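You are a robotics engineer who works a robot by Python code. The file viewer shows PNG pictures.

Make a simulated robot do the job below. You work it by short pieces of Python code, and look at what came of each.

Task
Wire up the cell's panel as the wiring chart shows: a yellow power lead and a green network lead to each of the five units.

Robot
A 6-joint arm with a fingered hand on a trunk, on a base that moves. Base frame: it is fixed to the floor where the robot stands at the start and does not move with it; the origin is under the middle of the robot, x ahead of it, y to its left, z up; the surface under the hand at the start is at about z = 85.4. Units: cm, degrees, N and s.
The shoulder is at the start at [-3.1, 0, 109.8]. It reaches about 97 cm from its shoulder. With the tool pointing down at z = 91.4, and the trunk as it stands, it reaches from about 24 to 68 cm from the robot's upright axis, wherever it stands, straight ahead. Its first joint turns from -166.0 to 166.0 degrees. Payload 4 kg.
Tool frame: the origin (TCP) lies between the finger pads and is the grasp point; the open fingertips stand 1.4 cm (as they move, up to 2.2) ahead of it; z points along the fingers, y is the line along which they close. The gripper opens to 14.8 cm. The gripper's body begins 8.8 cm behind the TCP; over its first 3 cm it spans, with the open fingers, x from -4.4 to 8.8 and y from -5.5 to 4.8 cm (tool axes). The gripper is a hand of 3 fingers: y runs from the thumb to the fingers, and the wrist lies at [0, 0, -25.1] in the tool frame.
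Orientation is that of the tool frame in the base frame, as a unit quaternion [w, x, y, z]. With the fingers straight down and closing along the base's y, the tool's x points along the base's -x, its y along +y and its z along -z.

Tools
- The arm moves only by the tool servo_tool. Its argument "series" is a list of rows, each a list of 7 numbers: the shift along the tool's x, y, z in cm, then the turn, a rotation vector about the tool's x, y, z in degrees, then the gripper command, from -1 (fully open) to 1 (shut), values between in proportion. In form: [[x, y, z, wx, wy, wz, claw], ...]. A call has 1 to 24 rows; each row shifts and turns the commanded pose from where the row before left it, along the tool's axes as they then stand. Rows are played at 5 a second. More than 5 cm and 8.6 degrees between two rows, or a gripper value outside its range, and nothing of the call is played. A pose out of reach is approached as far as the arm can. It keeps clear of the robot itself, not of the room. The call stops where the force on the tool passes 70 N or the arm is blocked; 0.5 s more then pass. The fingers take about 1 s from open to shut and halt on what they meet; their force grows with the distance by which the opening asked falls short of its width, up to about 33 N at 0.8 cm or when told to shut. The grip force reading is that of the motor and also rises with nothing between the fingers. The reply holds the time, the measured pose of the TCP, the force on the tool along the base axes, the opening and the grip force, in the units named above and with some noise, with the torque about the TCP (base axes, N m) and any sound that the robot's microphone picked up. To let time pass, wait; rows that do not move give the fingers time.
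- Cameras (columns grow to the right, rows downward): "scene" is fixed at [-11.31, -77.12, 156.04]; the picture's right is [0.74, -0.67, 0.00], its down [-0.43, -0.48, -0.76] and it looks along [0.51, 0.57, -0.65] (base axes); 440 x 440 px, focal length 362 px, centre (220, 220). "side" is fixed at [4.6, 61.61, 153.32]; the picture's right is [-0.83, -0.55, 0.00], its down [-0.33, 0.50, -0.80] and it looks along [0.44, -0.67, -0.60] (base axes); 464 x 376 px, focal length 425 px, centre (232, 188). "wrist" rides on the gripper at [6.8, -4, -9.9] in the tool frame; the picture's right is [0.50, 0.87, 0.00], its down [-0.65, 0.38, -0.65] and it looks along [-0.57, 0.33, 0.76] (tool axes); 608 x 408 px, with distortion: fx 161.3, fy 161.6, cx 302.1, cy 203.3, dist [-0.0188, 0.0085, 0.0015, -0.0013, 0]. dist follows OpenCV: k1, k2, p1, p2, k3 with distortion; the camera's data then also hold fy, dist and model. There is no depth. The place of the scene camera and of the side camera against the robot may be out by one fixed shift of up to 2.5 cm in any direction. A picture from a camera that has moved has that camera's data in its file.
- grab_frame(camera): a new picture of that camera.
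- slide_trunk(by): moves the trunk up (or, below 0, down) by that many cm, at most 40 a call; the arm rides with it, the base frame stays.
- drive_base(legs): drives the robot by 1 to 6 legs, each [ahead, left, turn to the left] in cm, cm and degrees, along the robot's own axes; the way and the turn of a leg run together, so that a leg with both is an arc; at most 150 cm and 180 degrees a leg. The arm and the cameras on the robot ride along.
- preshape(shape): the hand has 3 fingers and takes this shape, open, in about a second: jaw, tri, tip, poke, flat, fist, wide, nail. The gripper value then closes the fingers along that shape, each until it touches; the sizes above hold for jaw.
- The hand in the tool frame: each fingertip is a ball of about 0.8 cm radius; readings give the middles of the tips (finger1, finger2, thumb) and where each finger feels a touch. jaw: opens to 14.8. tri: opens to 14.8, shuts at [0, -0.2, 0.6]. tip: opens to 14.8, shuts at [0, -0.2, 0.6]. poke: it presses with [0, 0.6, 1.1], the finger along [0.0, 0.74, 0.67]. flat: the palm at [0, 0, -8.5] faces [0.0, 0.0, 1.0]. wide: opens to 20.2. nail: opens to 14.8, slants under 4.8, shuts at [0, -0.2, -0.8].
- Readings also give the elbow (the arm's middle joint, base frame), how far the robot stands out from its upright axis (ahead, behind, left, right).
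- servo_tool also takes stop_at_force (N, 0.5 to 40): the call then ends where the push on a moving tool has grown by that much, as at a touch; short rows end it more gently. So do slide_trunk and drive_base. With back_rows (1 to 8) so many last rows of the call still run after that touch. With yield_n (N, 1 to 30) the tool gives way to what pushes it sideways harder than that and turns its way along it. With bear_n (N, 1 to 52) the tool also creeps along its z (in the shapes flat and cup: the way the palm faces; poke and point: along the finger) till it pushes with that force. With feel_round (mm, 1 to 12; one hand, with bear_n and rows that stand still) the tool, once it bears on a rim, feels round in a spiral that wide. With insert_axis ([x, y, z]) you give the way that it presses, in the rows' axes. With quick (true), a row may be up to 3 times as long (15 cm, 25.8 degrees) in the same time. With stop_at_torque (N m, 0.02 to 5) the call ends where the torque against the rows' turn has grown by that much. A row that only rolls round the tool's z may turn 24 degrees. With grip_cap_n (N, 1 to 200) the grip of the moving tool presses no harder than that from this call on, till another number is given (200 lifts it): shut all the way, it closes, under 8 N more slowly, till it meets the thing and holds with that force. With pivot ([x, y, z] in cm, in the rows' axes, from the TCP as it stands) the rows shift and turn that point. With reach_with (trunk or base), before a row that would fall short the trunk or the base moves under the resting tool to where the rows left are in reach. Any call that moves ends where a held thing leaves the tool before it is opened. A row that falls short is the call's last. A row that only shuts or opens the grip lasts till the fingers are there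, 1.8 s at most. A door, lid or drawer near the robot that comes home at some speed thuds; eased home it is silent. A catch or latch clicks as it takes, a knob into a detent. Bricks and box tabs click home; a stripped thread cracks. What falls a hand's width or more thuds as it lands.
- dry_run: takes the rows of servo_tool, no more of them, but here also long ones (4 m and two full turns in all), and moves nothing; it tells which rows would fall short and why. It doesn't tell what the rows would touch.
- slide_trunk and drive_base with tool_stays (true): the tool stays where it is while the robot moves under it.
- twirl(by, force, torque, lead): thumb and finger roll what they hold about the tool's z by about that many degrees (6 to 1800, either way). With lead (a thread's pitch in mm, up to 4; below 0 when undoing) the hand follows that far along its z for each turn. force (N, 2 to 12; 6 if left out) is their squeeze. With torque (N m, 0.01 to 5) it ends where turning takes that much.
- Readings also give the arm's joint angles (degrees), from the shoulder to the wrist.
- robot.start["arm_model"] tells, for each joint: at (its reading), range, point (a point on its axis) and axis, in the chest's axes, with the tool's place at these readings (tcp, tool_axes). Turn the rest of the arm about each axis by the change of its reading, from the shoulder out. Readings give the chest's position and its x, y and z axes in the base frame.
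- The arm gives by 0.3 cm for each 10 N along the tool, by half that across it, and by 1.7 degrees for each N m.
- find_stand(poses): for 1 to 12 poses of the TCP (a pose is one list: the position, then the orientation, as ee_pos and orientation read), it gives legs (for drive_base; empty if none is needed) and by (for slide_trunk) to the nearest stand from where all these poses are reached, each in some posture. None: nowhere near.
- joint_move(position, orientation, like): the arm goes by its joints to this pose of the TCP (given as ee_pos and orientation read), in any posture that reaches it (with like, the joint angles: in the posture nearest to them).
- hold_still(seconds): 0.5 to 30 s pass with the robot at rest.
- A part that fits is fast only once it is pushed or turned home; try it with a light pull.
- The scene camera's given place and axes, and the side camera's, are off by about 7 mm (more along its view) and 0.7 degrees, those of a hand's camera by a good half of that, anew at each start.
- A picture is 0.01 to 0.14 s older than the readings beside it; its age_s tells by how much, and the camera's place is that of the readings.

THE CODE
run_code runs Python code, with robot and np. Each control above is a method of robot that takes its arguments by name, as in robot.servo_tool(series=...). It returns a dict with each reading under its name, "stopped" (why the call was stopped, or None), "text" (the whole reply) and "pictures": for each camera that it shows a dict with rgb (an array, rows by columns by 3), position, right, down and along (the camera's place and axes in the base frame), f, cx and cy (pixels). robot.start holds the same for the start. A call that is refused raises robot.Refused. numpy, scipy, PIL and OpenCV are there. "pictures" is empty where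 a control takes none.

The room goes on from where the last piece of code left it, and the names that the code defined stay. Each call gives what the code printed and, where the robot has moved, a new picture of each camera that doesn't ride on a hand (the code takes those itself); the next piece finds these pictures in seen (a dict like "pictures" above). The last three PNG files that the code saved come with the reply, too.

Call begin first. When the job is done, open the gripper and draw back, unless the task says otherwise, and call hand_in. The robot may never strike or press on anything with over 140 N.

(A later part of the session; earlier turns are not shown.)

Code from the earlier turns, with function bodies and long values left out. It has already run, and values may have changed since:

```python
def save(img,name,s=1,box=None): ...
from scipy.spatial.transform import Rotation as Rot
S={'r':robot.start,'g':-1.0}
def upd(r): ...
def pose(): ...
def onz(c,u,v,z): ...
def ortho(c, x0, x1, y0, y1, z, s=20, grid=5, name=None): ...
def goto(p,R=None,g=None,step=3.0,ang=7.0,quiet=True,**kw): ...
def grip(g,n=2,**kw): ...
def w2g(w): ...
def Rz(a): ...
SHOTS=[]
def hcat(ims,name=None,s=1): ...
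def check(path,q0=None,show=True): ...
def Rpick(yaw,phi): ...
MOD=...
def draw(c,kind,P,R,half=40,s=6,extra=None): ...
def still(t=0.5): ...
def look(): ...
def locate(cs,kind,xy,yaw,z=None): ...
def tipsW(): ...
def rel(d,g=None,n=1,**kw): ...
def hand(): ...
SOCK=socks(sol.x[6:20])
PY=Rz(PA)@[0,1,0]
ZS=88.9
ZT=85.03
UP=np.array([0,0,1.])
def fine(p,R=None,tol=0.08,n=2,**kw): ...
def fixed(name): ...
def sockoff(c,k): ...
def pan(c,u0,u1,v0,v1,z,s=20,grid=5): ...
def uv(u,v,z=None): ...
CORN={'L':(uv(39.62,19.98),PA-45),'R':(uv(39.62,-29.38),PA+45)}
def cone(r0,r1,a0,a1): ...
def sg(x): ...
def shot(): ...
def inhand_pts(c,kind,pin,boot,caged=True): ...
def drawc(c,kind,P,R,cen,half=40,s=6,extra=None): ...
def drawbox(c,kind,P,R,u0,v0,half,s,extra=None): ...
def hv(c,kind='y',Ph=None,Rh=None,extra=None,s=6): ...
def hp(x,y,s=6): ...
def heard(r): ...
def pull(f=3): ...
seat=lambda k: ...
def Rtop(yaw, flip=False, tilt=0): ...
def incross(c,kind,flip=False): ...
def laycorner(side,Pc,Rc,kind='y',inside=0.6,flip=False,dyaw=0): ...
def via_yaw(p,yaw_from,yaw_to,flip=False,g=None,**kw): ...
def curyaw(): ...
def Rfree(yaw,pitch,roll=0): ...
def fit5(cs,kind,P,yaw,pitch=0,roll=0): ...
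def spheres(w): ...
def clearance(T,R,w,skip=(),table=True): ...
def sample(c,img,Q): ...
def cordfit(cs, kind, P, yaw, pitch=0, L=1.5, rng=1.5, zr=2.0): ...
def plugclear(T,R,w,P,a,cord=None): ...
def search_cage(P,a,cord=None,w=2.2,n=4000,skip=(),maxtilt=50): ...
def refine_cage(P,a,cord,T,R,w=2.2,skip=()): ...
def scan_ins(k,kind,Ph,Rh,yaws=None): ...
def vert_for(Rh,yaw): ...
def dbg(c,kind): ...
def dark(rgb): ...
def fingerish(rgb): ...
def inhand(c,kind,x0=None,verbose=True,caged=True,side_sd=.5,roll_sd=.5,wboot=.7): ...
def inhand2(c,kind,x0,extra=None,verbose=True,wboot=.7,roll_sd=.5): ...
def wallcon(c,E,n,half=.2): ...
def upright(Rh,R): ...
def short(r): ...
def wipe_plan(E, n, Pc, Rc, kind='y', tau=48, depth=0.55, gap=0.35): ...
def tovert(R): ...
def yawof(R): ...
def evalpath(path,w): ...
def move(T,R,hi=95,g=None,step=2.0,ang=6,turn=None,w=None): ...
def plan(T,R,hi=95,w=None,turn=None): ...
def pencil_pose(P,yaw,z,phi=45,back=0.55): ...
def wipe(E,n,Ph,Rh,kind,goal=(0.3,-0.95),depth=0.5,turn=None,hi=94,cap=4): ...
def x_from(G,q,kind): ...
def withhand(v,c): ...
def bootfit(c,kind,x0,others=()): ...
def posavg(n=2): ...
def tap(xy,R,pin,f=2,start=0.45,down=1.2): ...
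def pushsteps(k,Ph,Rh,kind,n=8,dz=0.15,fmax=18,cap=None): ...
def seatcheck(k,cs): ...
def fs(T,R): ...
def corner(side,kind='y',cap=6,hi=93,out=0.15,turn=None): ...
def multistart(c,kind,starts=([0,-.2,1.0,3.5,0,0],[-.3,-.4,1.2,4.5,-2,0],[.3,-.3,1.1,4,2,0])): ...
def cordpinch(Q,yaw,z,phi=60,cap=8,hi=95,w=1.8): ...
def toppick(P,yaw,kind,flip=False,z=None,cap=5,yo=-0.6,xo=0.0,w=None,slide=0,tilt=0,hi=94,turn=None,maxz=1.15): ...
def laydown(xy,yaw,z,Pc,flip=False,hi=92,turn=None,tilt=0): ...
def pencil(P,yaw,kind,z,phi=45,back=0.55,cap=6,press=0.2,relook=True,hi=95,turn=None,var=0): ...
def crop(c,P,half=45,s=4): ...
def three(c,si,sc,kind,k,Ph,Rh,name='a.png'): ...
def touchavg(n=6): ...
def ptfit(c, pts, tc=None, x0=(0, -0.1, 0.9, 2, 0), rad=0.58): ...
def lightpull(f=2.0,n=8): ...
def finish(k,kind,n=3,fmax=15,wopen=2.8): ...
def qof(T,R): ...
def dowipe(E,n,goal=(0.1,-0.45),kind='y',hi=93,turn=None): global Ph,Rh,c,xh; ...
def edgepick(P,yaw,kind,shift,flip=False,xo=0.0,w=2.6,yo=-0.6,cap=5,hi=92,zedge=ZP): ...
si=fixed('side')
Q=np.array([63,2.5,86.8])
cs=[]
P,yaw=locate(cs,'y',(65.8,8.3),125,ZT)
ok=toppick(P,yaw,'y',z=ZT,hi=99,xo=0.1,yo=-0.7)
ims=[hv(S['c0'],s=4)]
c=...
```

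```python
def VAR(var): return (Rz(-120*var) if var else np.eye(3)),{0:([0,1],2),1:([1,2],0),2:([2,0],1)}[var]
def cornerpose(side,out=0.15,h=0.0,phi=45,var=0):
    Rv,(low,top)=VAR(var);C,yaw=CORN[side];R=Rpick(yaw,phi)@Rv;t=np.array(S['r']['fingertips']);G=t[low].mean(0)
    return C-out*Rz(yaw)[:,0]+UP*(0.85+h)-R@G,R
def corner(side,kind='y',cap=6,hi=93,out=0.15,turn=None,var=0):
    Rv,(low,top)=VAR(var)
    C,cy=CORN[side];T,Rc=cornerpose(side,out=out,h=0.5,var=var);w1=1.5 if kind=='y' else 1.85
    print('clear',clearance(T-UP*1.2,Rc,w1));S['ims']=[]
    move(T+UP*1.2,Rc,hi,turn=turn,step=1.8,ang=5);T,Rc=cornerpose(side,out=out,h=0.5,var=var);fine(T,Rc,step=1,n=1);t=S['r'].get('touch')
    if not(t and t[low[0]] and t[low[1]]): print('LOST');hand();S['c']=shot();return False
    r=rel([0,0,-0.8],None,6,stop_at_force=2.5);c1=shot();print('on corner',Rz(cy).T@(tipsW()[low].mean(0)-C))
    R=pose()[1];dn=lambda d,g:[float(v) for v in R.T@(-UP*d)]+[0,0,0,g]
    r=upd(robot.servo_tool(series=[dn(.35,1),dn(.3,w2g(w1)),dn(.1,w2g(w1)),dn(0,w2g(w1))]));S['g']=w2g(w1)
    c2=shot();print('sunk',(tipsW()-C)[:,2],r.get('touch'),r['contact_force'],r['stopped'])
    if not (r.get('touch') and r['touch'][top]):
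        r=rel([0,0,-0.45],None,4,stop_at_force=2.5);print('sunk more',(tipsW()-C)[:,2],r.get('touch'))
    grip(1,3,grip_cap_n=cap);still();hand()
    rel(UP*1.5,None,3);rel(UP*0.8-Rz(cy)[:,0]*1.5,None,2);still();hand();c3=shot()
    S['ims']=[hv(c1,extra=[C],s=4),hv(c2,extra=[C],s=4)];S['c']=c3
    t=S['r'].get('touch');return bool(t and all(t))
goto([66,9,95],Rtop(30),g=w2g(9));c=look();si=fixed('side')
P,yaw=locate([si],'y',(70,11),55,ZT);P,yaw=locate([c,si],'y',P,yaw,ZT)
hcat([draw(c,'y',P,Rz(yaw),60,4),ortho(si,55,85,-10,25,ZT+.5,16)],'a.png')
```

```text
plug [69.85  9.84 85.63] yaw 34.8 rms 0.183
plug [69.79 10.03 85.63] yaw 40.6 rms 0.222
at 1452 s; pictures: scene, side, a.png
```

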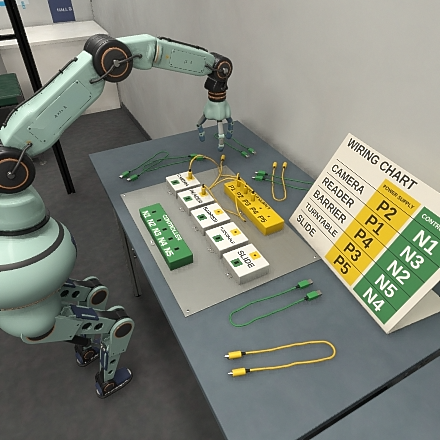

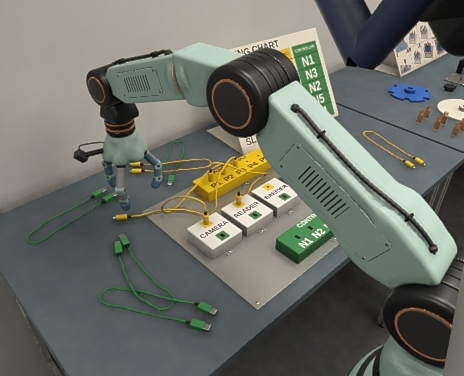

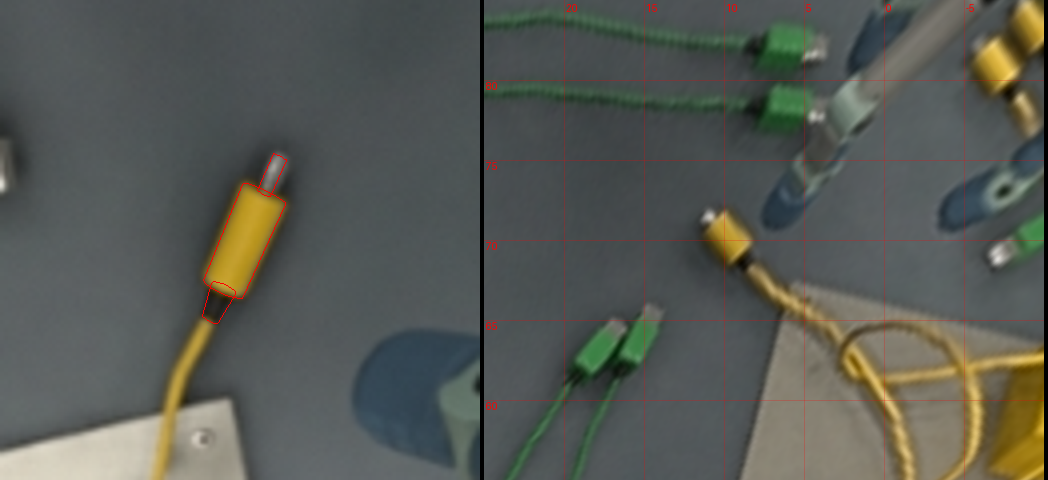

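```python
T,R=pencil_pose(P,yaw,ZT);print(qof(T,R@Rz(-120)));Tc,Rc_=cornerpose('PL',var=1);print(qof(Tc,Rc_))
ok=pencil(P,yaw,'y',ZT,hi=95,var=1);print(ok)
```

```text
(array([ 19.,  43.,   0.,  86.,  74.,  42., -57.]), np.float64(0.0), 61)
(array([  11.,   25.,    0.,  111.,  -88.,   30., -173.]), np.float64(0.0), -1)
clear [(0.84, 'panel', 'f2.1'), (7.52, 'Y1', 'body')]
plug [69.92  9.94 85.63] yaw 42.2 rms 0.117
down [2.59 0.84 0.92] [None, None, [-0.5, -1.82, 1.5]]
tips [[0.19, 0.24, 0.27], [-1.14, 0.64, 0.56], [0.04, -1.26, 0.43]] w 0.87 gf 4.2 F [0.16, -0.35, -0.21] {'touch': [None, [-1.03, 0.22, 0.79], [-0.42, -0.8, 0.65]]} None
True
at 1467 s; pictures: scene, side, a.png
```

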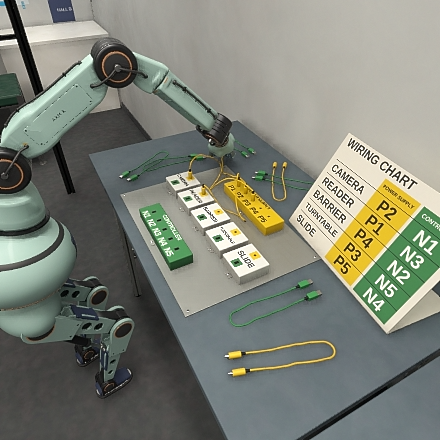

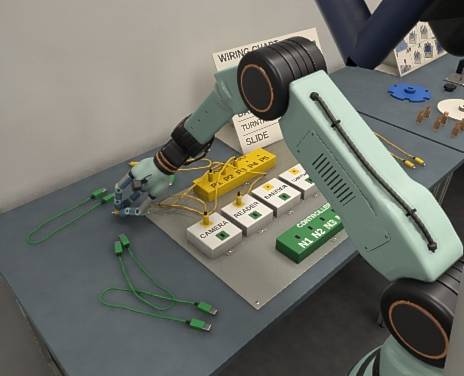

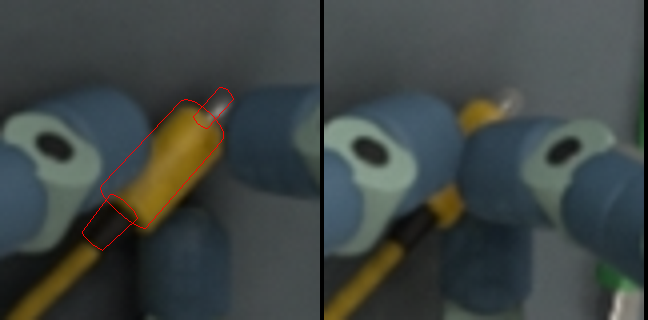

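```python
for dy in (0,6,12,18):
    C,cy=CORN['PL'];R=Rpick(cy+dy,45)@Rz(-120);T=C+UP*1.5
    print(dy,qof(T,R),qof(T+UP*10,R),qof(T+UP*20,R),qof(T-PY*10,R))
```

```text
0 (array([  10.,   26.,    0.,  113.,  -93.,   31., -167.]), np.float64(0.0), 5) (array([ 11.,  15.,   0., 111., -71.,  33., 168.]), np.float64(0.0), 4) (array([ 11.,   7.,   0., 104., -53.,  40., 145.]), np.float64(0.0), 27) (array([  23.,   27.,    0.,  113., -105.,   23., -163.]), np.float64(0.0), 9)
6 (array([  12.,   25.,    0.,  116., -103.,   27., -162.]), np.float64(0.0), 10) (array([ 12.,  14.,   0., 113., -76.,  27., 167.]), np.float64(0.0), 5) (array([ 13.,   5.,   0., 107., -52.,  33., 140.]), np.float64(0.0), 32) (array([  25.,   26.,    0.,  115., -120.,   20., -155.]), np.float64(0.0), 17)
12 (array([  14.,   24.,    0.,  118., -116.,   24., -155.]), np.float64(0.0), 17) (array([ 14.,  12.,   0., 116., -82.,  21., 167.]), np.float64(0.0), 5) (array([ 15.,   4.,   0., 109., -50.,  27., 132.]), np.float64(0.0), 38) (array([  27.,   26.,    0.,  116., -138.,   17., -142.]), np.float64(0.0), 26)
18 (array([  16.,   23.,    0.,  120., -131.,   21., -147.]), np.float64(0.0), 25) (array([ 17.,  11.,   0., 118., -89.,  15., 169.]), np.float64(0.0), 3) (array([ 17.,   3.,   0., 111., -44.,  21., 122.]), np.float64(0.0), 36) (array([  29.,   26.,    0.,  117., -160.,   16., -127.]), np.float64(0.0), 4)
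at 1467 s; pictures: none, as the robot has not moved
```

```python
Tc,Rc_=cornerpose('PR',var=1);print(qof(Tc,Rc_));R0=pose()[1]
path=[([67,6,95],R0),([60,-6,103],R0),([52,-22,102],Rc_),(Tc+UP*5,Rc_)]
print(check(path))
for p_,R_ in path:
    r=goto(p_,R_,step=1.5,ang=4)
    t=S['r'].get('touch')
    if r['stopped'] or not(t and t[1] and t[2]): print('lost?');break
hand();c=shot();si=fixed('side');sc=fixed('scene');hcat([hv(c,s=5),crop(sc,uv(52,-5,90),70,4)],'a.png')
```

```text
(array([ 60.,  54.,   0.,  64.,  58.,  71., -57.]), np.float64(0.0), 44)
[67  6 95] [ 24.  35.   0.  87.  66.  49. -50.] margin 60 err 0.00 j6min 49
[ 60  -6 103] [ 39.  30.   0.  84.  58.  65. -49.] margin 50 err 0.00 j6min 56
[ 52 -22 102] [ 55.  36.   0.  77.  58.  70. -51.] margin 45 err 0.00 j6min 67
[ 49.3 -30.2  95.5] [ 61.  50.   0.  63.  56.  75. -54.] margin 40 err 0.00 j6min 75
True
lost?
tips [[0.29, 0.18, 0.39], [-1.11, 0.53, 0.48], [-0.01, -1.17, 0.43]] w 0.69 gf 3.3 F [0.9, 0.4, -1.1] {} None
at 1472 s; pictures: scene, side, a.png
```

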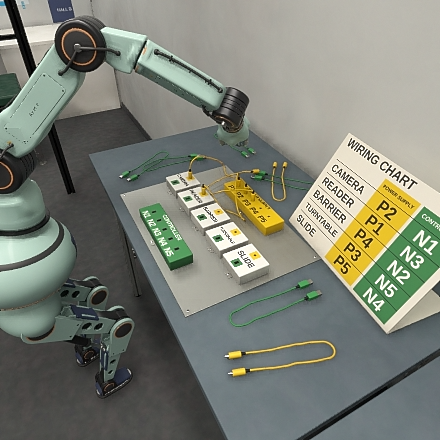

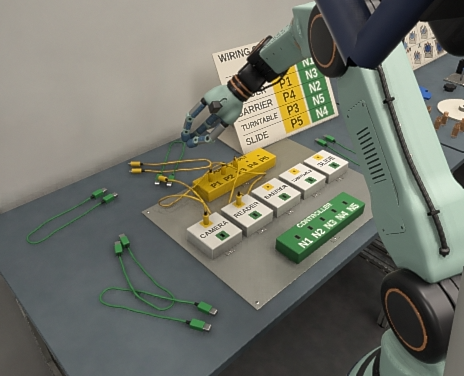

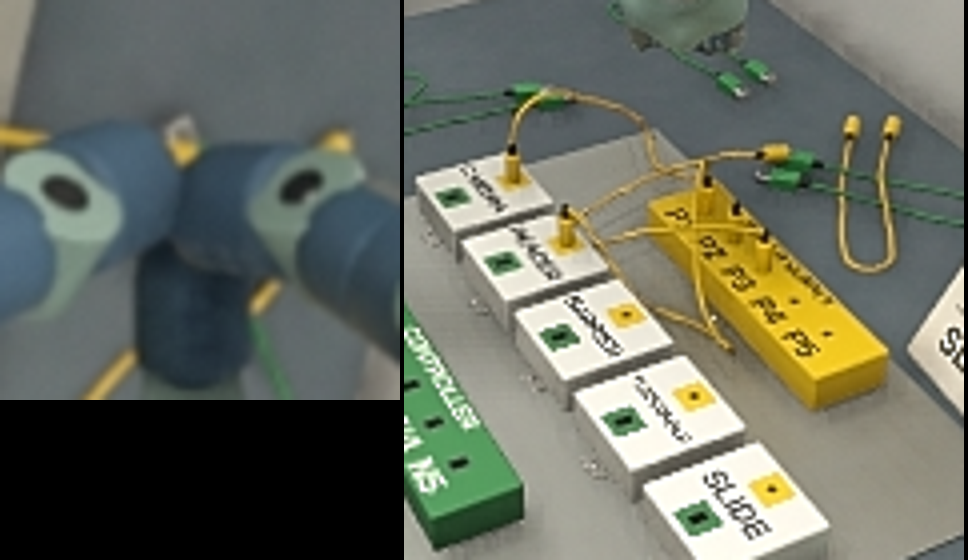

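```python
move([62,-4,102],Rtop(120),hi=103,g=w2g(13),w=13);c=look();si=fixed('side')
hcat([ortho(c,45,90,-30,15,ZT+.5,16),ortho(si,45,90,-30,15,ZT+.5,16)],'a.png')
```

```text
at 1476 s; pictures: scene, side, a.png
```

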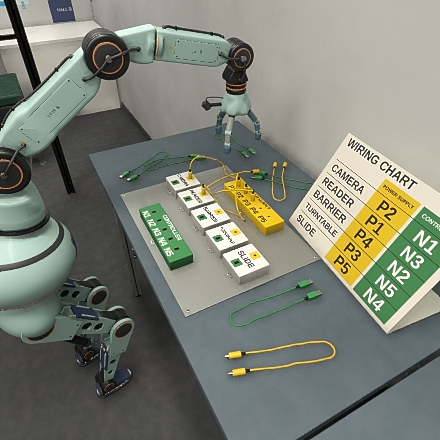

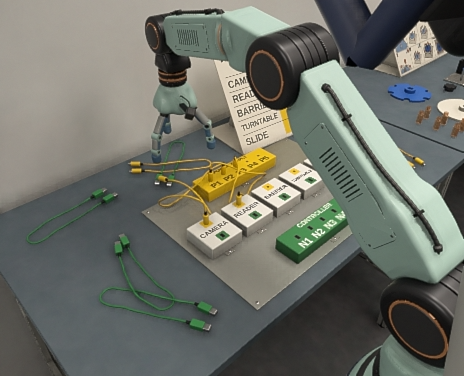

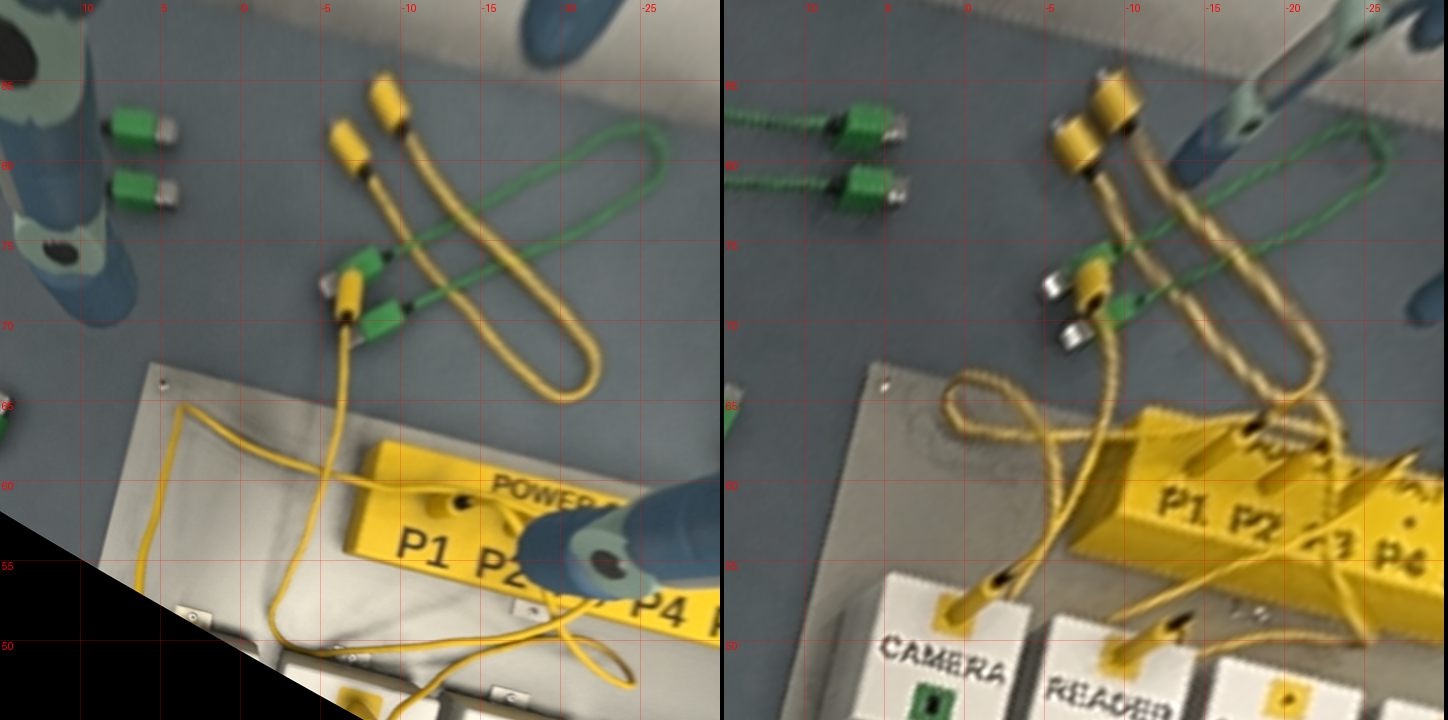

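```python
move([67,-6,95],Rpick(0,70)@Rz(-120),hi=99,g=w2g(11),w=11);c2=look();sc=fixed('scene')
best=None
for pit in (10,30):
    o=fit5([c,c2,si,sc],'y',np.array([70.6,-6.6,86.8]),-8,pit)
P5,R5,a5=o
hcat([draw(v,'y',P5,R5,h,s) for v,h,s in ((c2,40,5),(c,25,8),(si,14,14),(sc,14,14))],'a.png');print(R5[:,0])
```

```text
fit [70.56 -6.31 86.93] uv [69.94 11.31] [-7.19  9.79] rms 0.270
fit [70.56 -6.32 86.92] uv [69.94 11.31] [-7.02  9.65] rms 0.271
[ 0.98 -0.12 -0.17]
at 1481 s; pictures: scene, side, a.png
```

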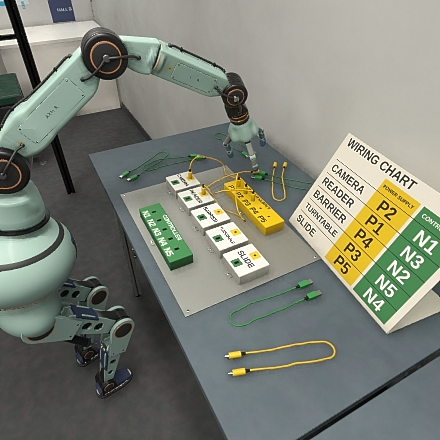

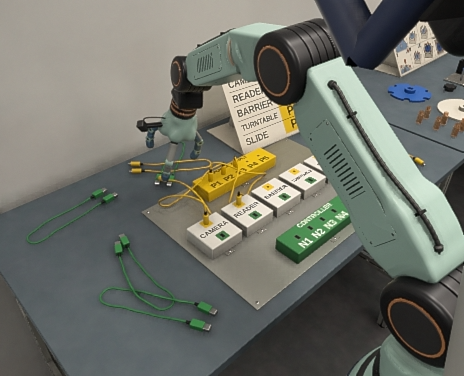

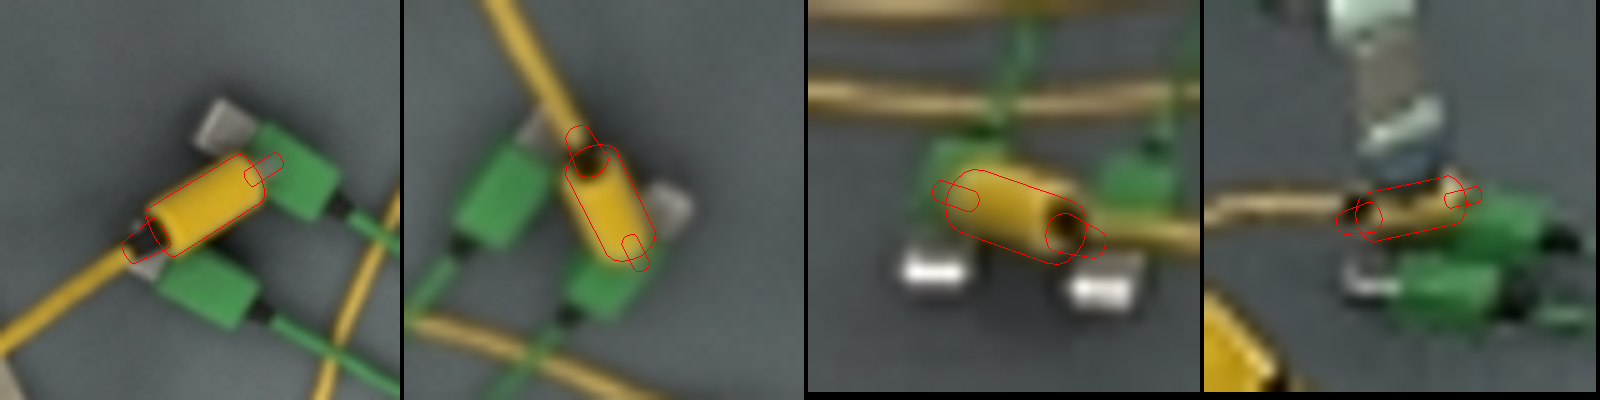

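```python
Pq=np.array([70.55,-6.3,86.98]);aq=Rfree(-7,15)[:,0];upq=np.cross(aq,np.cross(UP,aq));upq/=np.linalg.norm(upq)
R=Rpick(-7,55)@Rz(-120);w=1.8;r_=w/2+.8;Gt=np.array([[-.866*r_,.5*r_,.6],[0,-r_,.6]]).mean(0)
T=Pq-.35*aq-.3*upq-R@Gt;print(clearance(T,R,w),qof(T,R))
goto(T+UP*3.5,R,g=w2g(w+.5));fine(T+UP*1.8,R,n=1);grip(w2g(w),2);c=look();ims=[draw(c,'y',Pq,Rfree(-7,15),40,5)]
r=rel(-UP*1.8,None,10,stop_at_force=2);still();print((tipsW()-Pq)@np.stack([aq,np.cross(upq,aq),upq],1),S['r'].get('touch'),r['stopped'])
c=shot();ims.append(draw(c,'y',Pq,Rfree(-7,15),40,5));hcat(ims,'a.png')
```

```text
[(1.34, 'table', 'f3.0'), (2.67, 'psu', 'f2.2')] (array([22., 41.,  0., 82., 41., 17., 11.]), np.float64(0.0), 65)
goto: err 0.41 cm 0.4 deg pos [70.77, -6.27, 89.85] F [-0.2, -0.7, -0.4] w 2.82 gf 1.7 q [21.6, 39.3, 0.0, 81.8, 35.4, 18.8, 16.4] stop: None
[[ 1.11  0.09  2.05]
 [-0.48 -1.65  0.12]
 [-0.55  1.36  0.06]] [None, [-1.61, 0.42, 1.49], None] stopped in row 10: the force on the tool changed by as much as was asked; the commanded pose now lies on the row's line, as far along as the tool got
at 1490 s; pictures: scene, side, a.png
```

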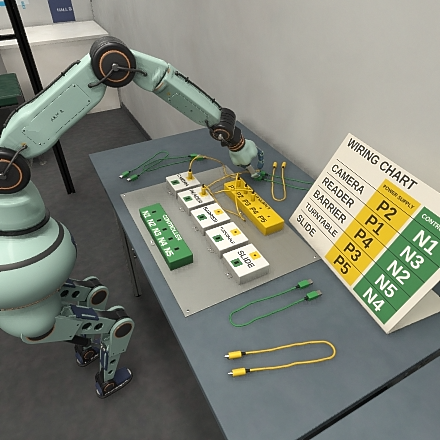

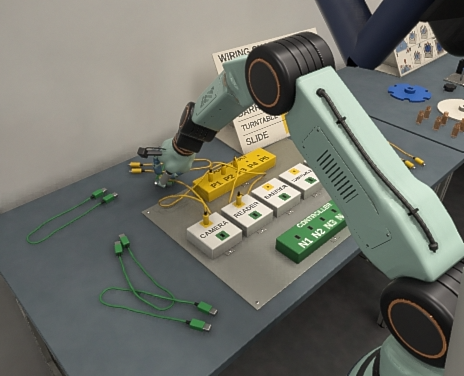

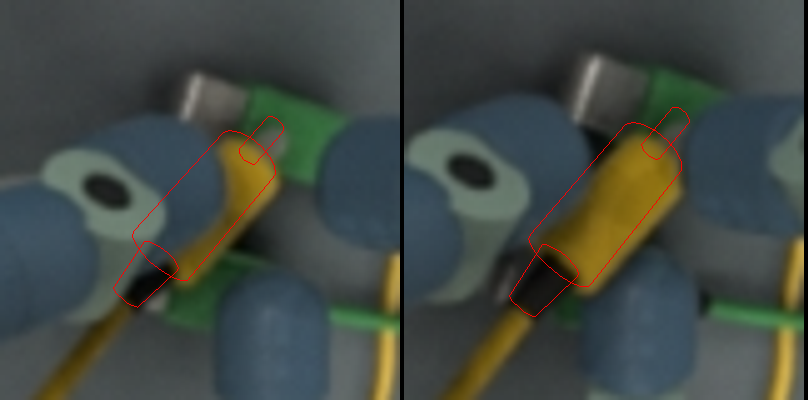

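```python
p0,R0=pose();f2=tipsW()[1];Rr=Rot.from_rotvec(-aq*np.radians(13)).as_matrix()
T1=f2+Rr@(p0-f2);print((T1+np.array(S['r']['fingertips'])@(Rr@R0).T-Pq)@np.stack([aq,np.cross(upq,aq),upq],1))
goto(T1+UP*.03,Rr@R0,step=.3,ang=4,stop_at_force=4);grip(1,3,grip_cap_n=6);still();hand();c=shot()
rel(UP*2,None,4);still();hand();c2=shot()
hcat([hv(c,s=5),hv(c2,s=5)],'a.png')
```

```text
[[ 1.11  0.48  1.61]
 [-0.48 -1.65  0.12]
 [-0.55  1.27 -0.62]]
tips [[1.08, 0.57, 0.61], [-1.14, 0.83, 0.51], [0.0, -1.27, 0.66]] w 1.19 gf 4.1 F [0.44, 0.18, 1.18] {'touch': [[0.7, 0.51, 0.88], [-0.89, 0.3, 0.54], [-0.2, -0.84, 0.53]]} None
tips [[1.01, 0.68, 0.49], [-1.14, 0.83, 0.51], [0.0, -1.27, 0.66]] w 1.19 gf 3.5 F [0.05, -0.31, -0.14] {'touch': [[0.6, 0.41, 0.99], [-0.79, 0.32, 0.48], [-0.24, -0.82, 0.58]]} None
at 1495 s; pictures: scene, side, a.png
```

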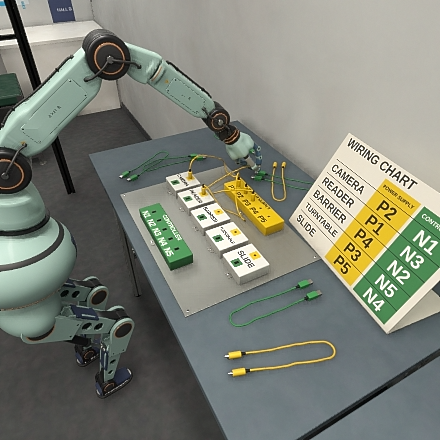

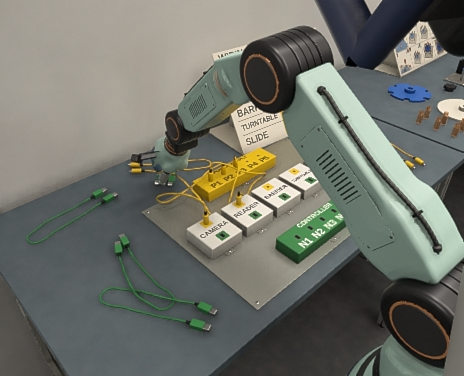

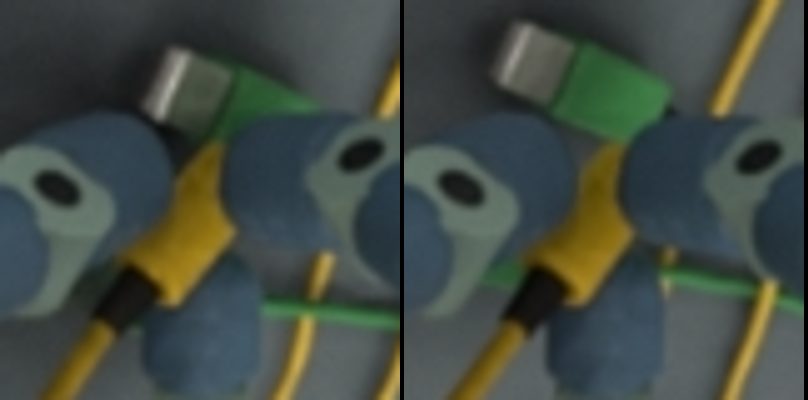

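```python
def x_of(P,a): return list(P)+[np.degrees(np.arctan2(-a[1],a[2]))/10,np.degrees(np.arcsin(a[0]))/10,0]
a0=c2['tR'].T@aq;print(a0)
Ph,Rh,xh=multistart(c2,'y',starts=(x_of([-.2,-.1,.7],a0),x_of([-.4,-.2,.5],a0)))
hv(c2,'y',Ph,Rh).save('b.png')
pin=Ph+2.2*Rh[:,0];print(pin)
```

```text
[0.56 0.32 0.76]
in hand [ -0.2   -0.07   0.75 -21.59  46.6   -0.  ] rms 0.115 pri [-0.03  0.59  1.07 -0.    0.07  0.63] tip [1.39 0.49 2.15]
[1.39 0.49 2.15]
at 1495 s; pictures: b.png
```

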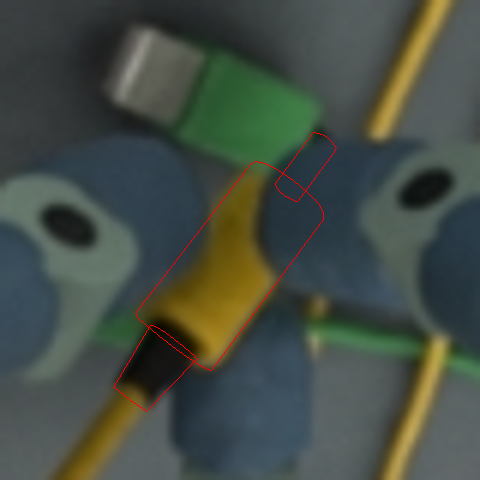

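```python
p0,R0=pose();goto(p0+UP*4,R0,step=1.2)
dowipe(uv(57,7.65,ZS),-PY,goal=(0.45,0.1),hi=94.5)
```

```text
wipe dist 1.02 [(0.35, 'psu', 'f1.0tip'), (1.42, 'P1', 'f1.1')]
tips [[0.98, 0.46, 0.54], [-1.19, 0.84, 0.6], [0.0, -1.27, 0.66]] w 1.02 gf 3.3 F [0.11, 0.34, 0.06] {'touch': [[0.19, 0.22, 0.65], [-0.84, 0.25, 0.58], [-0.21, -0.69, 0.61]]} None
tips [[0.98, 0.46, 0.54], [-1.11, 0.95, 0.55], [0.0, -1.27, 0.66]] w 0.98 gf 3.0 F [0.17, -0.4, -0.4] {'touch': [[0.27, 0.17, 0.67], [-0.83, 0.36, 0.59], [-0.19, -0.7, 0.57]]} None
in hand [-0.08 -0.05  0.88 -2.43 39.08 -0.01] rms 0.152 pri [ 0.28  0.84  1.43 -0.01  0.16  0.97] tip [1.31 0.02 2.59]
at 1515 s; pictures: scene, side, a.png
```

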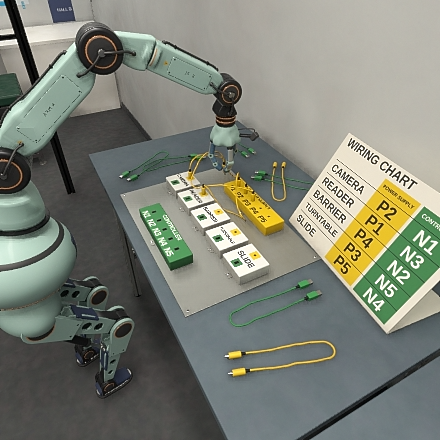

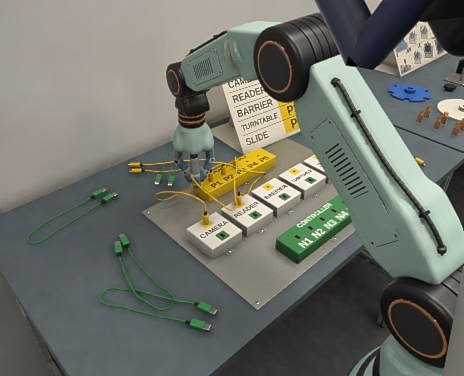

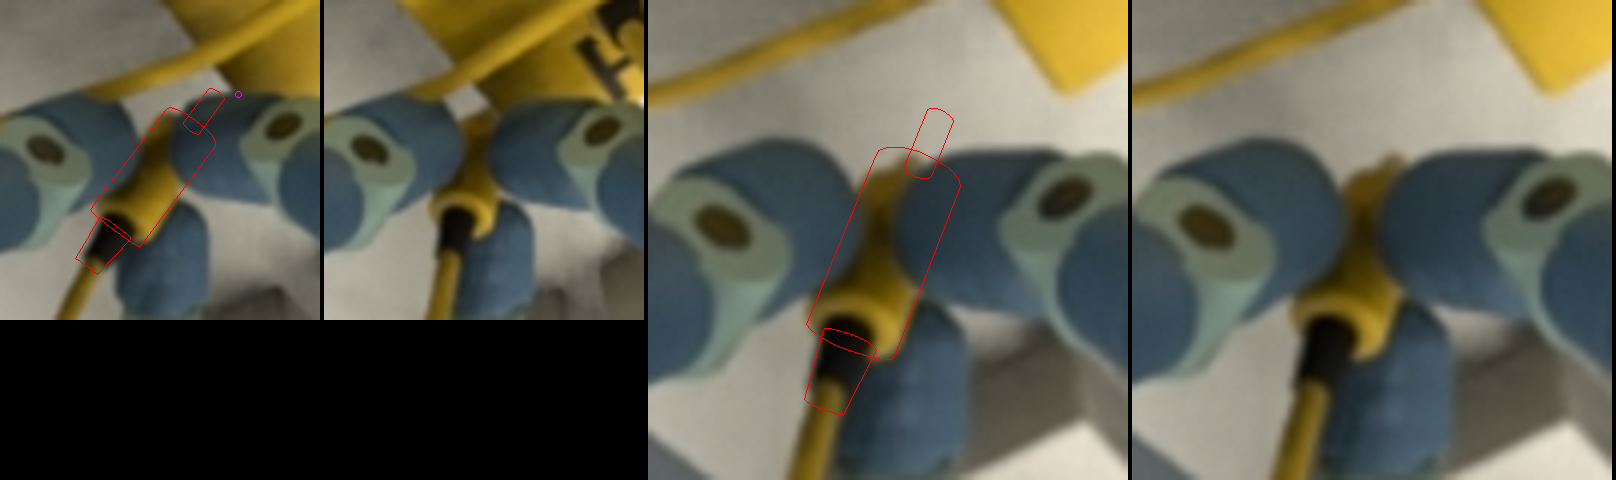

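```python
tc,_=touchavg(3)
Ph,Rh,xh=ptfit(c,[(2.2,hp(262,168),.8),(-1.3,hp(211,324),.5),(-2.3,hp(186,378),.8)],tc,x0=(0,0,.8,-1,2),rad=.63)
hv(c,'y',Ph,Rh,s=8).save('a.png')
KK='Y4'
for y in range(-180,180,30):
    R=upright(Rh,Rtop(y));T=SOCK[KK]-UP*.9-R@(Ph+2.2*Rh[:,0]);print(y,clearance(T,R,1.1),qof(T,R))
print(yawof(pose()[1]))
```

```text
ptfit [-0.28  0.    1.02 -8.56  9.4 ] res [ 0.81  0.2  -0.23 -0.08  0.88  0.37  1.15  1.22  0.32] tip [0.08 0.33 3.17]
-180 [(0.58, 'unit4', 'f1.0tip'), (4.0, 'unit5', 'f3.0')] (array([  49.,   29.,    0.,   96.,   14.,   36., -148.]), np.float64(0.0), 24)
-150 [(0.58, 'unit4', 'f1.0tip'), (4.05, 'unit3', 'f2.0')] (array([ 52.,  31.,   0.,  93.,  23.,  42., 173.]), np.float64(0.0), -1)
-120 [(0.58, 'unit4', 'f1.0tip'), (3.58, 'unit5', 'f1.1')] (array([ 54.,  35.,   0.,  87.,  26.,  51., 141.]), np.float64(0.0), 31)
-90 [(0.58, 'unit4', 'f1.0tip'), (2.97, 'unit5', 'f1.1')] (array([ 54.,  39.,   0.,  78.,  23.,  61., 115.]), np.float64(0.0), 54)
-60 [(0.58, 'unit4', 'f1.0tip'), (2.97, 'unit5', 'f1.1')] (array([52., 43.,  0., 70., 18., 70., 90.]), np.float64(0.0), 45)
-30 [(0.58, 'unit4', 'f1.0tip'), (3.66, 'unit5', 'f1.1')] (array([50., 46.,  0., 64., 12., 76., 65.]), np.float64(0.0), 39)
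0 [(0.59, 'unit4', 'f1.0tip'), (4.0, 'unit3', 'f3.0')] (array([47., 46.,  0., 62.,  6., 77., 40.]), np.float64(0.0), 38)
30 [(0.58, 'unit4', 'f1.0tip'), (4.05, 'unit5', 'f2.0')] (array([45., 44.,  0., 66., -0., 73., 15.]), np.float64(0.0), 42)
60 [(0.58, 'unit4', 'f1.0tip'), (3.62, 'unit3', 'f1.0')] (array([ 43.,  40.,   0.,  73.,  -5.,  65., -10.]), np.float64(0.0), 50)
90 [(0.58, 'unit4', 'f1.0tip'), (2.97, 'unit3', 'f1.1')] (array([ 42.,  36.,   0.,  82.,  -8.,  55., -37.]), np.float64(0.0), 60)
120 [(0.58, 'unit4', 'f1.0tip'), (2.97, 'unit3', 'f1.1')] (array([ 43.,  32.,   0.,  90.,  -6.,  45., -68.]), np.float64(0.0), 57)
150 [(0.58, 'unit4', 'f1.0tip'), (3.58, 'unit3', 'f1.1')] (array([  46.,   30.,    0.,   95.,    2.,   38., -106.]), np.float64(0.0), 52)
-82.04826809934993
at 1517 s; pictures: scene, side, a.png
```

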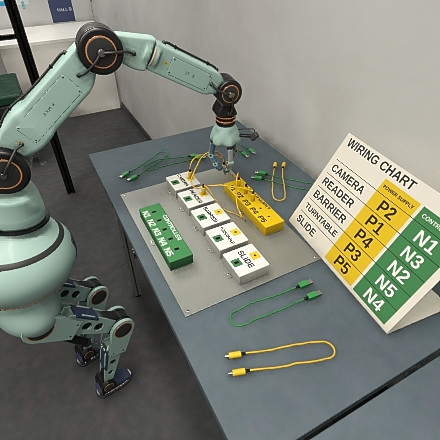

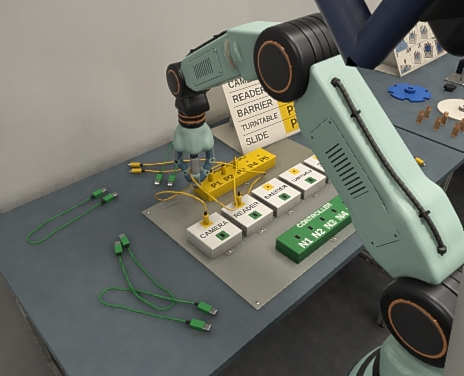

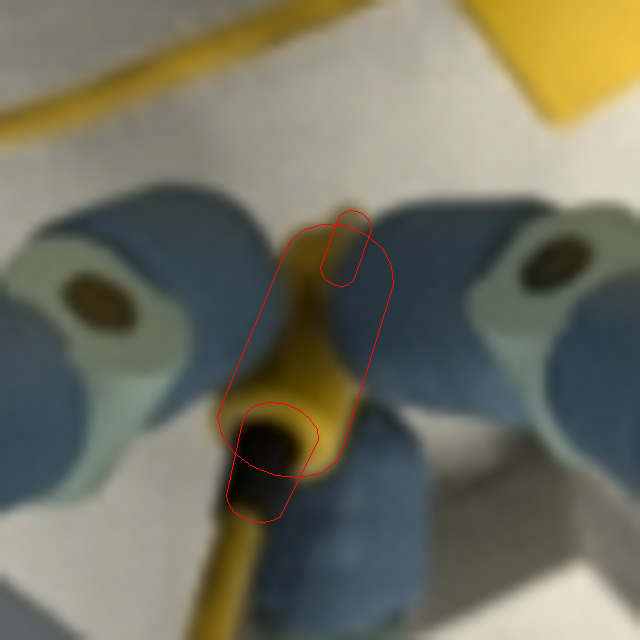

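```python
def hover(k,Ri,vias,kind='y',h=1.0):
    global c,si,sc
    pin=Ph+MOD[kind]['L']*Rh[:,0];T=SOCK[k]-Ri@pin;R0=pose()[1];n=len(vias)
    rv=Rot.from_matrix(R0.T@Ri).as_rotvec()
    path=[(np.array(v,float),R0@Rot.from_rotvec(rv*i/max(1,n)).as_matrix()) for i,v in enumerate(vias)]+[(T+UP*5,Ri),(T+UP*h,Ri)]
    if not check(path,show=False): check(path);raise Exception('path')
    for p_,R_ in path:
        r=goto(p_,R_,step=1.5,ang=5,stop_at_force=4)
        t=r.get('touch')
        if r['stopped'] or not t: print('STOP at',pose()[0]);break
    still();c=shot();si=fixed('side');sc=fixed('scene');hand();print('sockoff',sockoff(c,k))
    hcat([hv(c,s=8,extra=[SOCK[k]]),hv(c,kind,Ph,Rh,s=8)],'a.png')
hover(KK,upright(Rh,Rtop(-82)),[pose()[0]+UP*9,[47,-20,102]])
save(si['rgb'],'b.png',3,(130,110,360,290))
```

```text
tips [[0.98, 0.46, 0.54], [-1.11, 0.95, 0.55], [0.0, -1.27, 0.66]] w 0.96 gf 3.1 F [-0.22, 0.22, -0.31] {'touch': [[0.26, 0.18, 0.7], [-0.74, 0.36, 0.6], [-0.11, -0.73, 0.6]]} None
sockoff None
at 1536 s; pictures: scene, side, a.png, b.png
```

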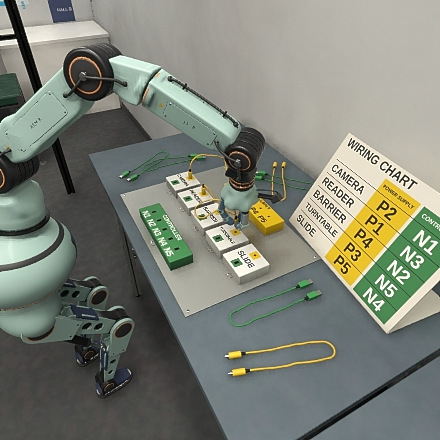

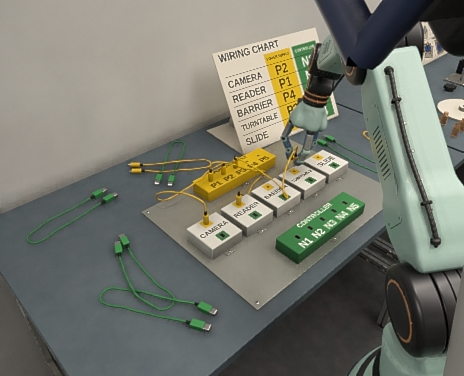

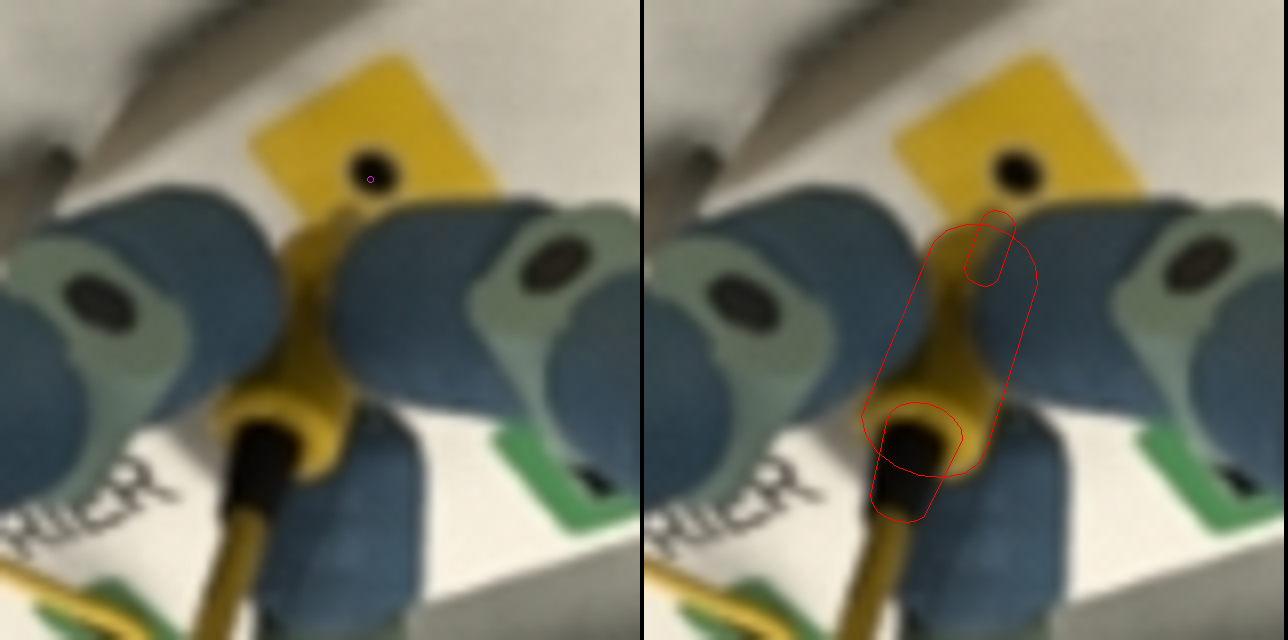

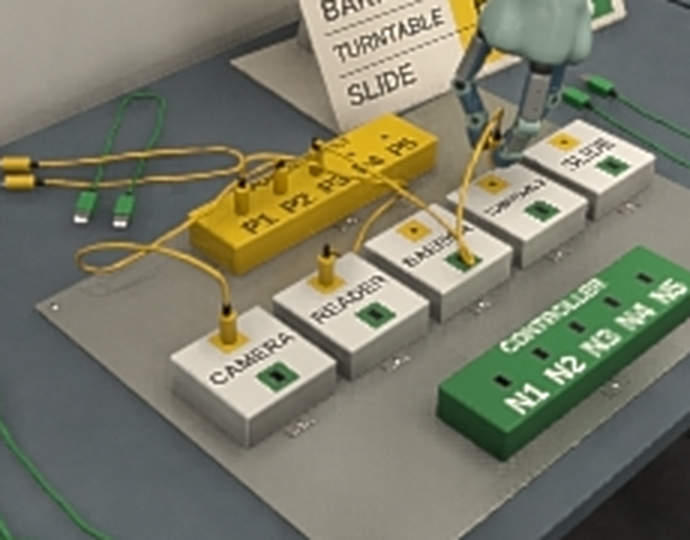

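```python
def insert(k,kind='y',off=np.zeros(3),fmax=15.5):
    global c,si,sc,KK
    KK=k;pin=Ph+MOD[kind]['L']*Rh[:,0];Ri=upright(Rh,pose()[1])
    dz=tap((SOCK[k]+off)[:2],Ri,pin,f=2,start=0.6,down=1.1);S['ct']=shot()
    h=pushsteps(k,Ph,Rh,kind,n=9,dz=.2,fmax=fmax,cap=10)
    if h and 'snap' in h[0]:
        c,si,sc=finish(k,kind);return True
    c=shot();si=fixed('side');sc=fixed('scene');hand();three(c,si,sc,kind,k,Ph,Rh);hv(S['ct'],kind,Ph,Rh,extra=[SOCK[k]]).save('b.png');return False
seenS=onz(c,*hp(373,172,8),ZS);print(seenS-SOCK[KK])
print(insert('Y4',off=(seenS-SOCK[KK])*.6))
```

```text
[ 0.04 -0.1   0.  ]
tap at [ 0.04 -0.05] -> tip off [-0.06  0.01 -0.18] F [ 0.14 -0.1   0.38] stopped
tip [ 0.02  0.06 -0.43] F [-0.85  0.62  2.52] gf 9.6 tips [ 0.75  0.54  0.41 -1.14  0.84  0.57  0.01 -1.24  0.54] []
tip [ 0.03 -0.02 -0.38] F [-1.36  0.32  4.49] gf 10.2 tips [ 0.75  0.54  0.41 -1.14  0.84  0.57  0.01 -1.24  0.54] []
tip [-0.09 -0.06 -0.54] F [-1.1   0.61  5.97] gf 10.0 tips [ 0.75  0.54  0.41 -1.08  0.82  0.65  0.01 -1.24  0.54] []
tip [ 0.02  0.01 -0.65] F [-0.92  0.61  7.53] gf 10.0 tips [ 0.75  0.54  0.41 -1.08  0.82  0.65  0.01 -1.24  0.54] []
tip [-0.06  0.18 -0.82] F [-0.62 -0.14 10.34] gf 10.3 tips [ 0.75  0.54  0.41 -1.08  0.82  0.65  0.01 -1.24  0.54] []
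tip [-0.05 -0.05 -1.18] F [-0.23  0.02  8.86] gf 9.9 tips [ 0.75  0.54  0.41 -1.08  0.82  0.65  0.01 -1.24  0.54] ['heard: snap']
tip [-0.11 -0.03 -1.18] F [-0.23 -0.39  9.71] gf 9.8 tips [ 0.75  0.54  0.41 -1.17  0.76  0.48  0.01 -1.24  0.54] []
tip [-0.03  0.05 -1.24] F [-1.95 -0.58 12.37] gf 10.2 tips [ 0.75  0.54  0.41 -1.08  0.93  0.56  0.04 -1.09  0.49] []
tip [-0.05  0.07 -1.27] F [-1.93 -1.42 14.65] gf 10.3 tips [ 0.75  0.54  0.41 -1.02  0.84  0.5   0.04 -1.09  0.49] []
pull F [-1.14, -0.89, -4.2] after 4 steps
True
at 1560 s; pictures: scene, side, a.png
```

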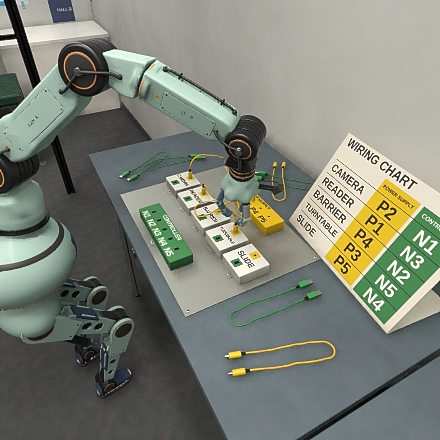

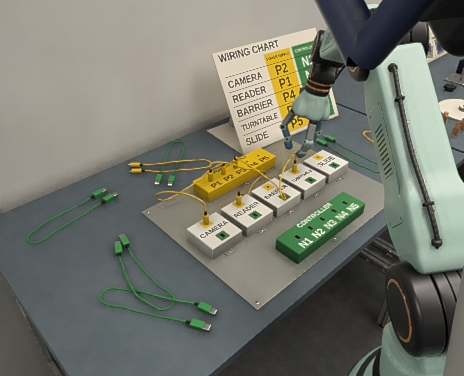

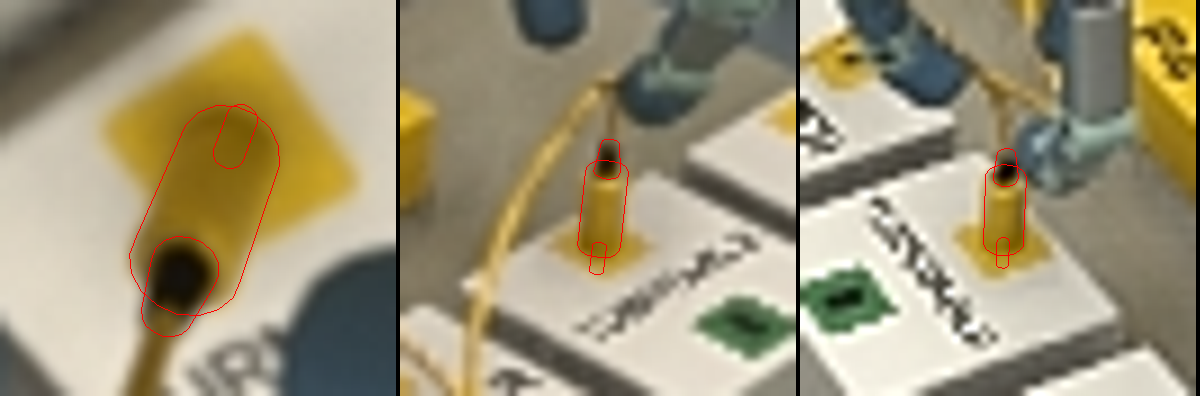

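```python
rel(UP*6,None,3);move([50,-10,106],Rtop(120),hi=106,g=w2g(13),w=13)
b=S['r']['robot x, y, heading'];tgt=np.array([1.5,0.5,0]);d=Rz(-b[2])@(tgt-[b[0],b[1],0])
r=upd(robot.drive_base(legs=[[float(d[0]),float(d[1]),float(-b[2])]]));print(r['robot x, y, heading'],r['stopped'],r['time'])
Rv=Rpick(-5,55)@Rz(-120)
move([70,-13,96],Rv,hi=104,w=13);c=look();si=fixed('side')
ortho(c,60,90,-30,2,ZT+.3,30).save('a.png')
```

```text
[1.38, 1.02, -0.3] None 1574.3
at 1580 s; pictures: scene, side, a.png
```

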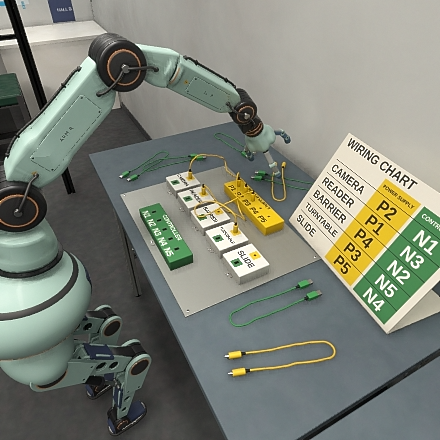

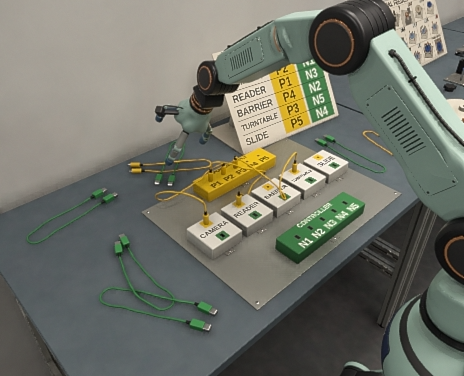

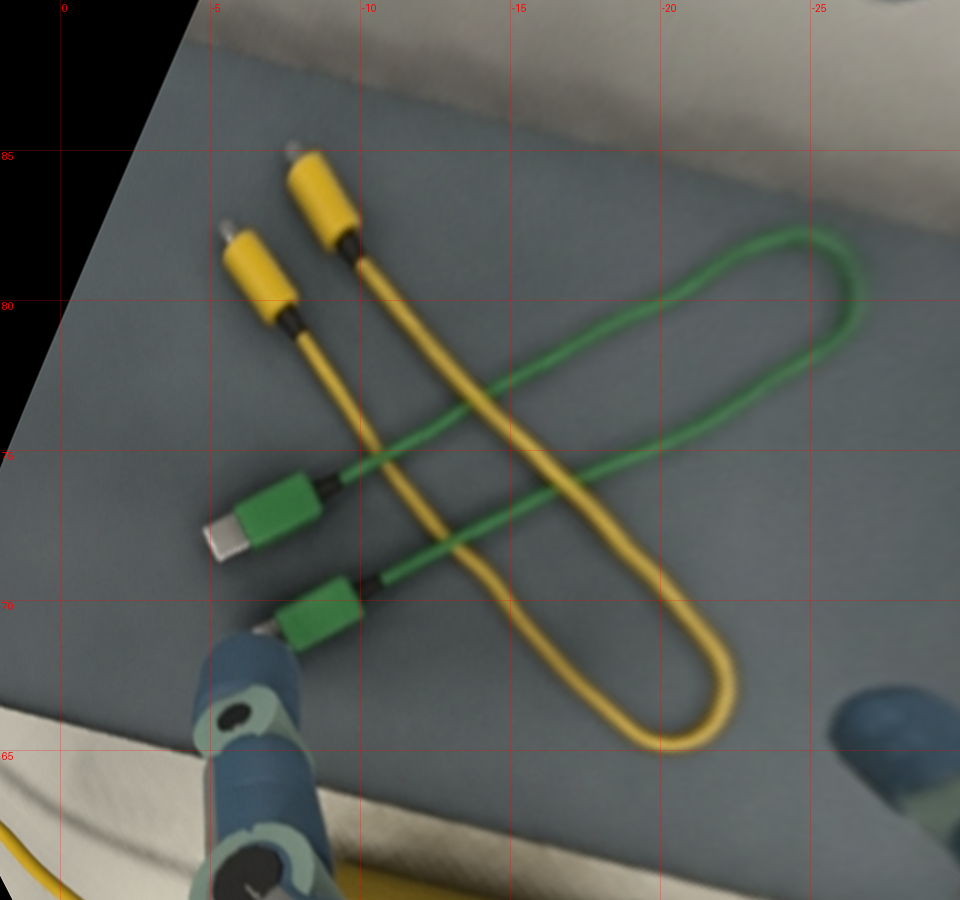

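```python
z=np.array([s_['tips'][:,2].mean() for s_ in SHOTS if 'tips' in s_]); print(len(z),np.where(z<0.1)[0],z[z<0.1])
```

```text
268 [] []
at 1580 s; pictures: none, as the robot has not moved
```

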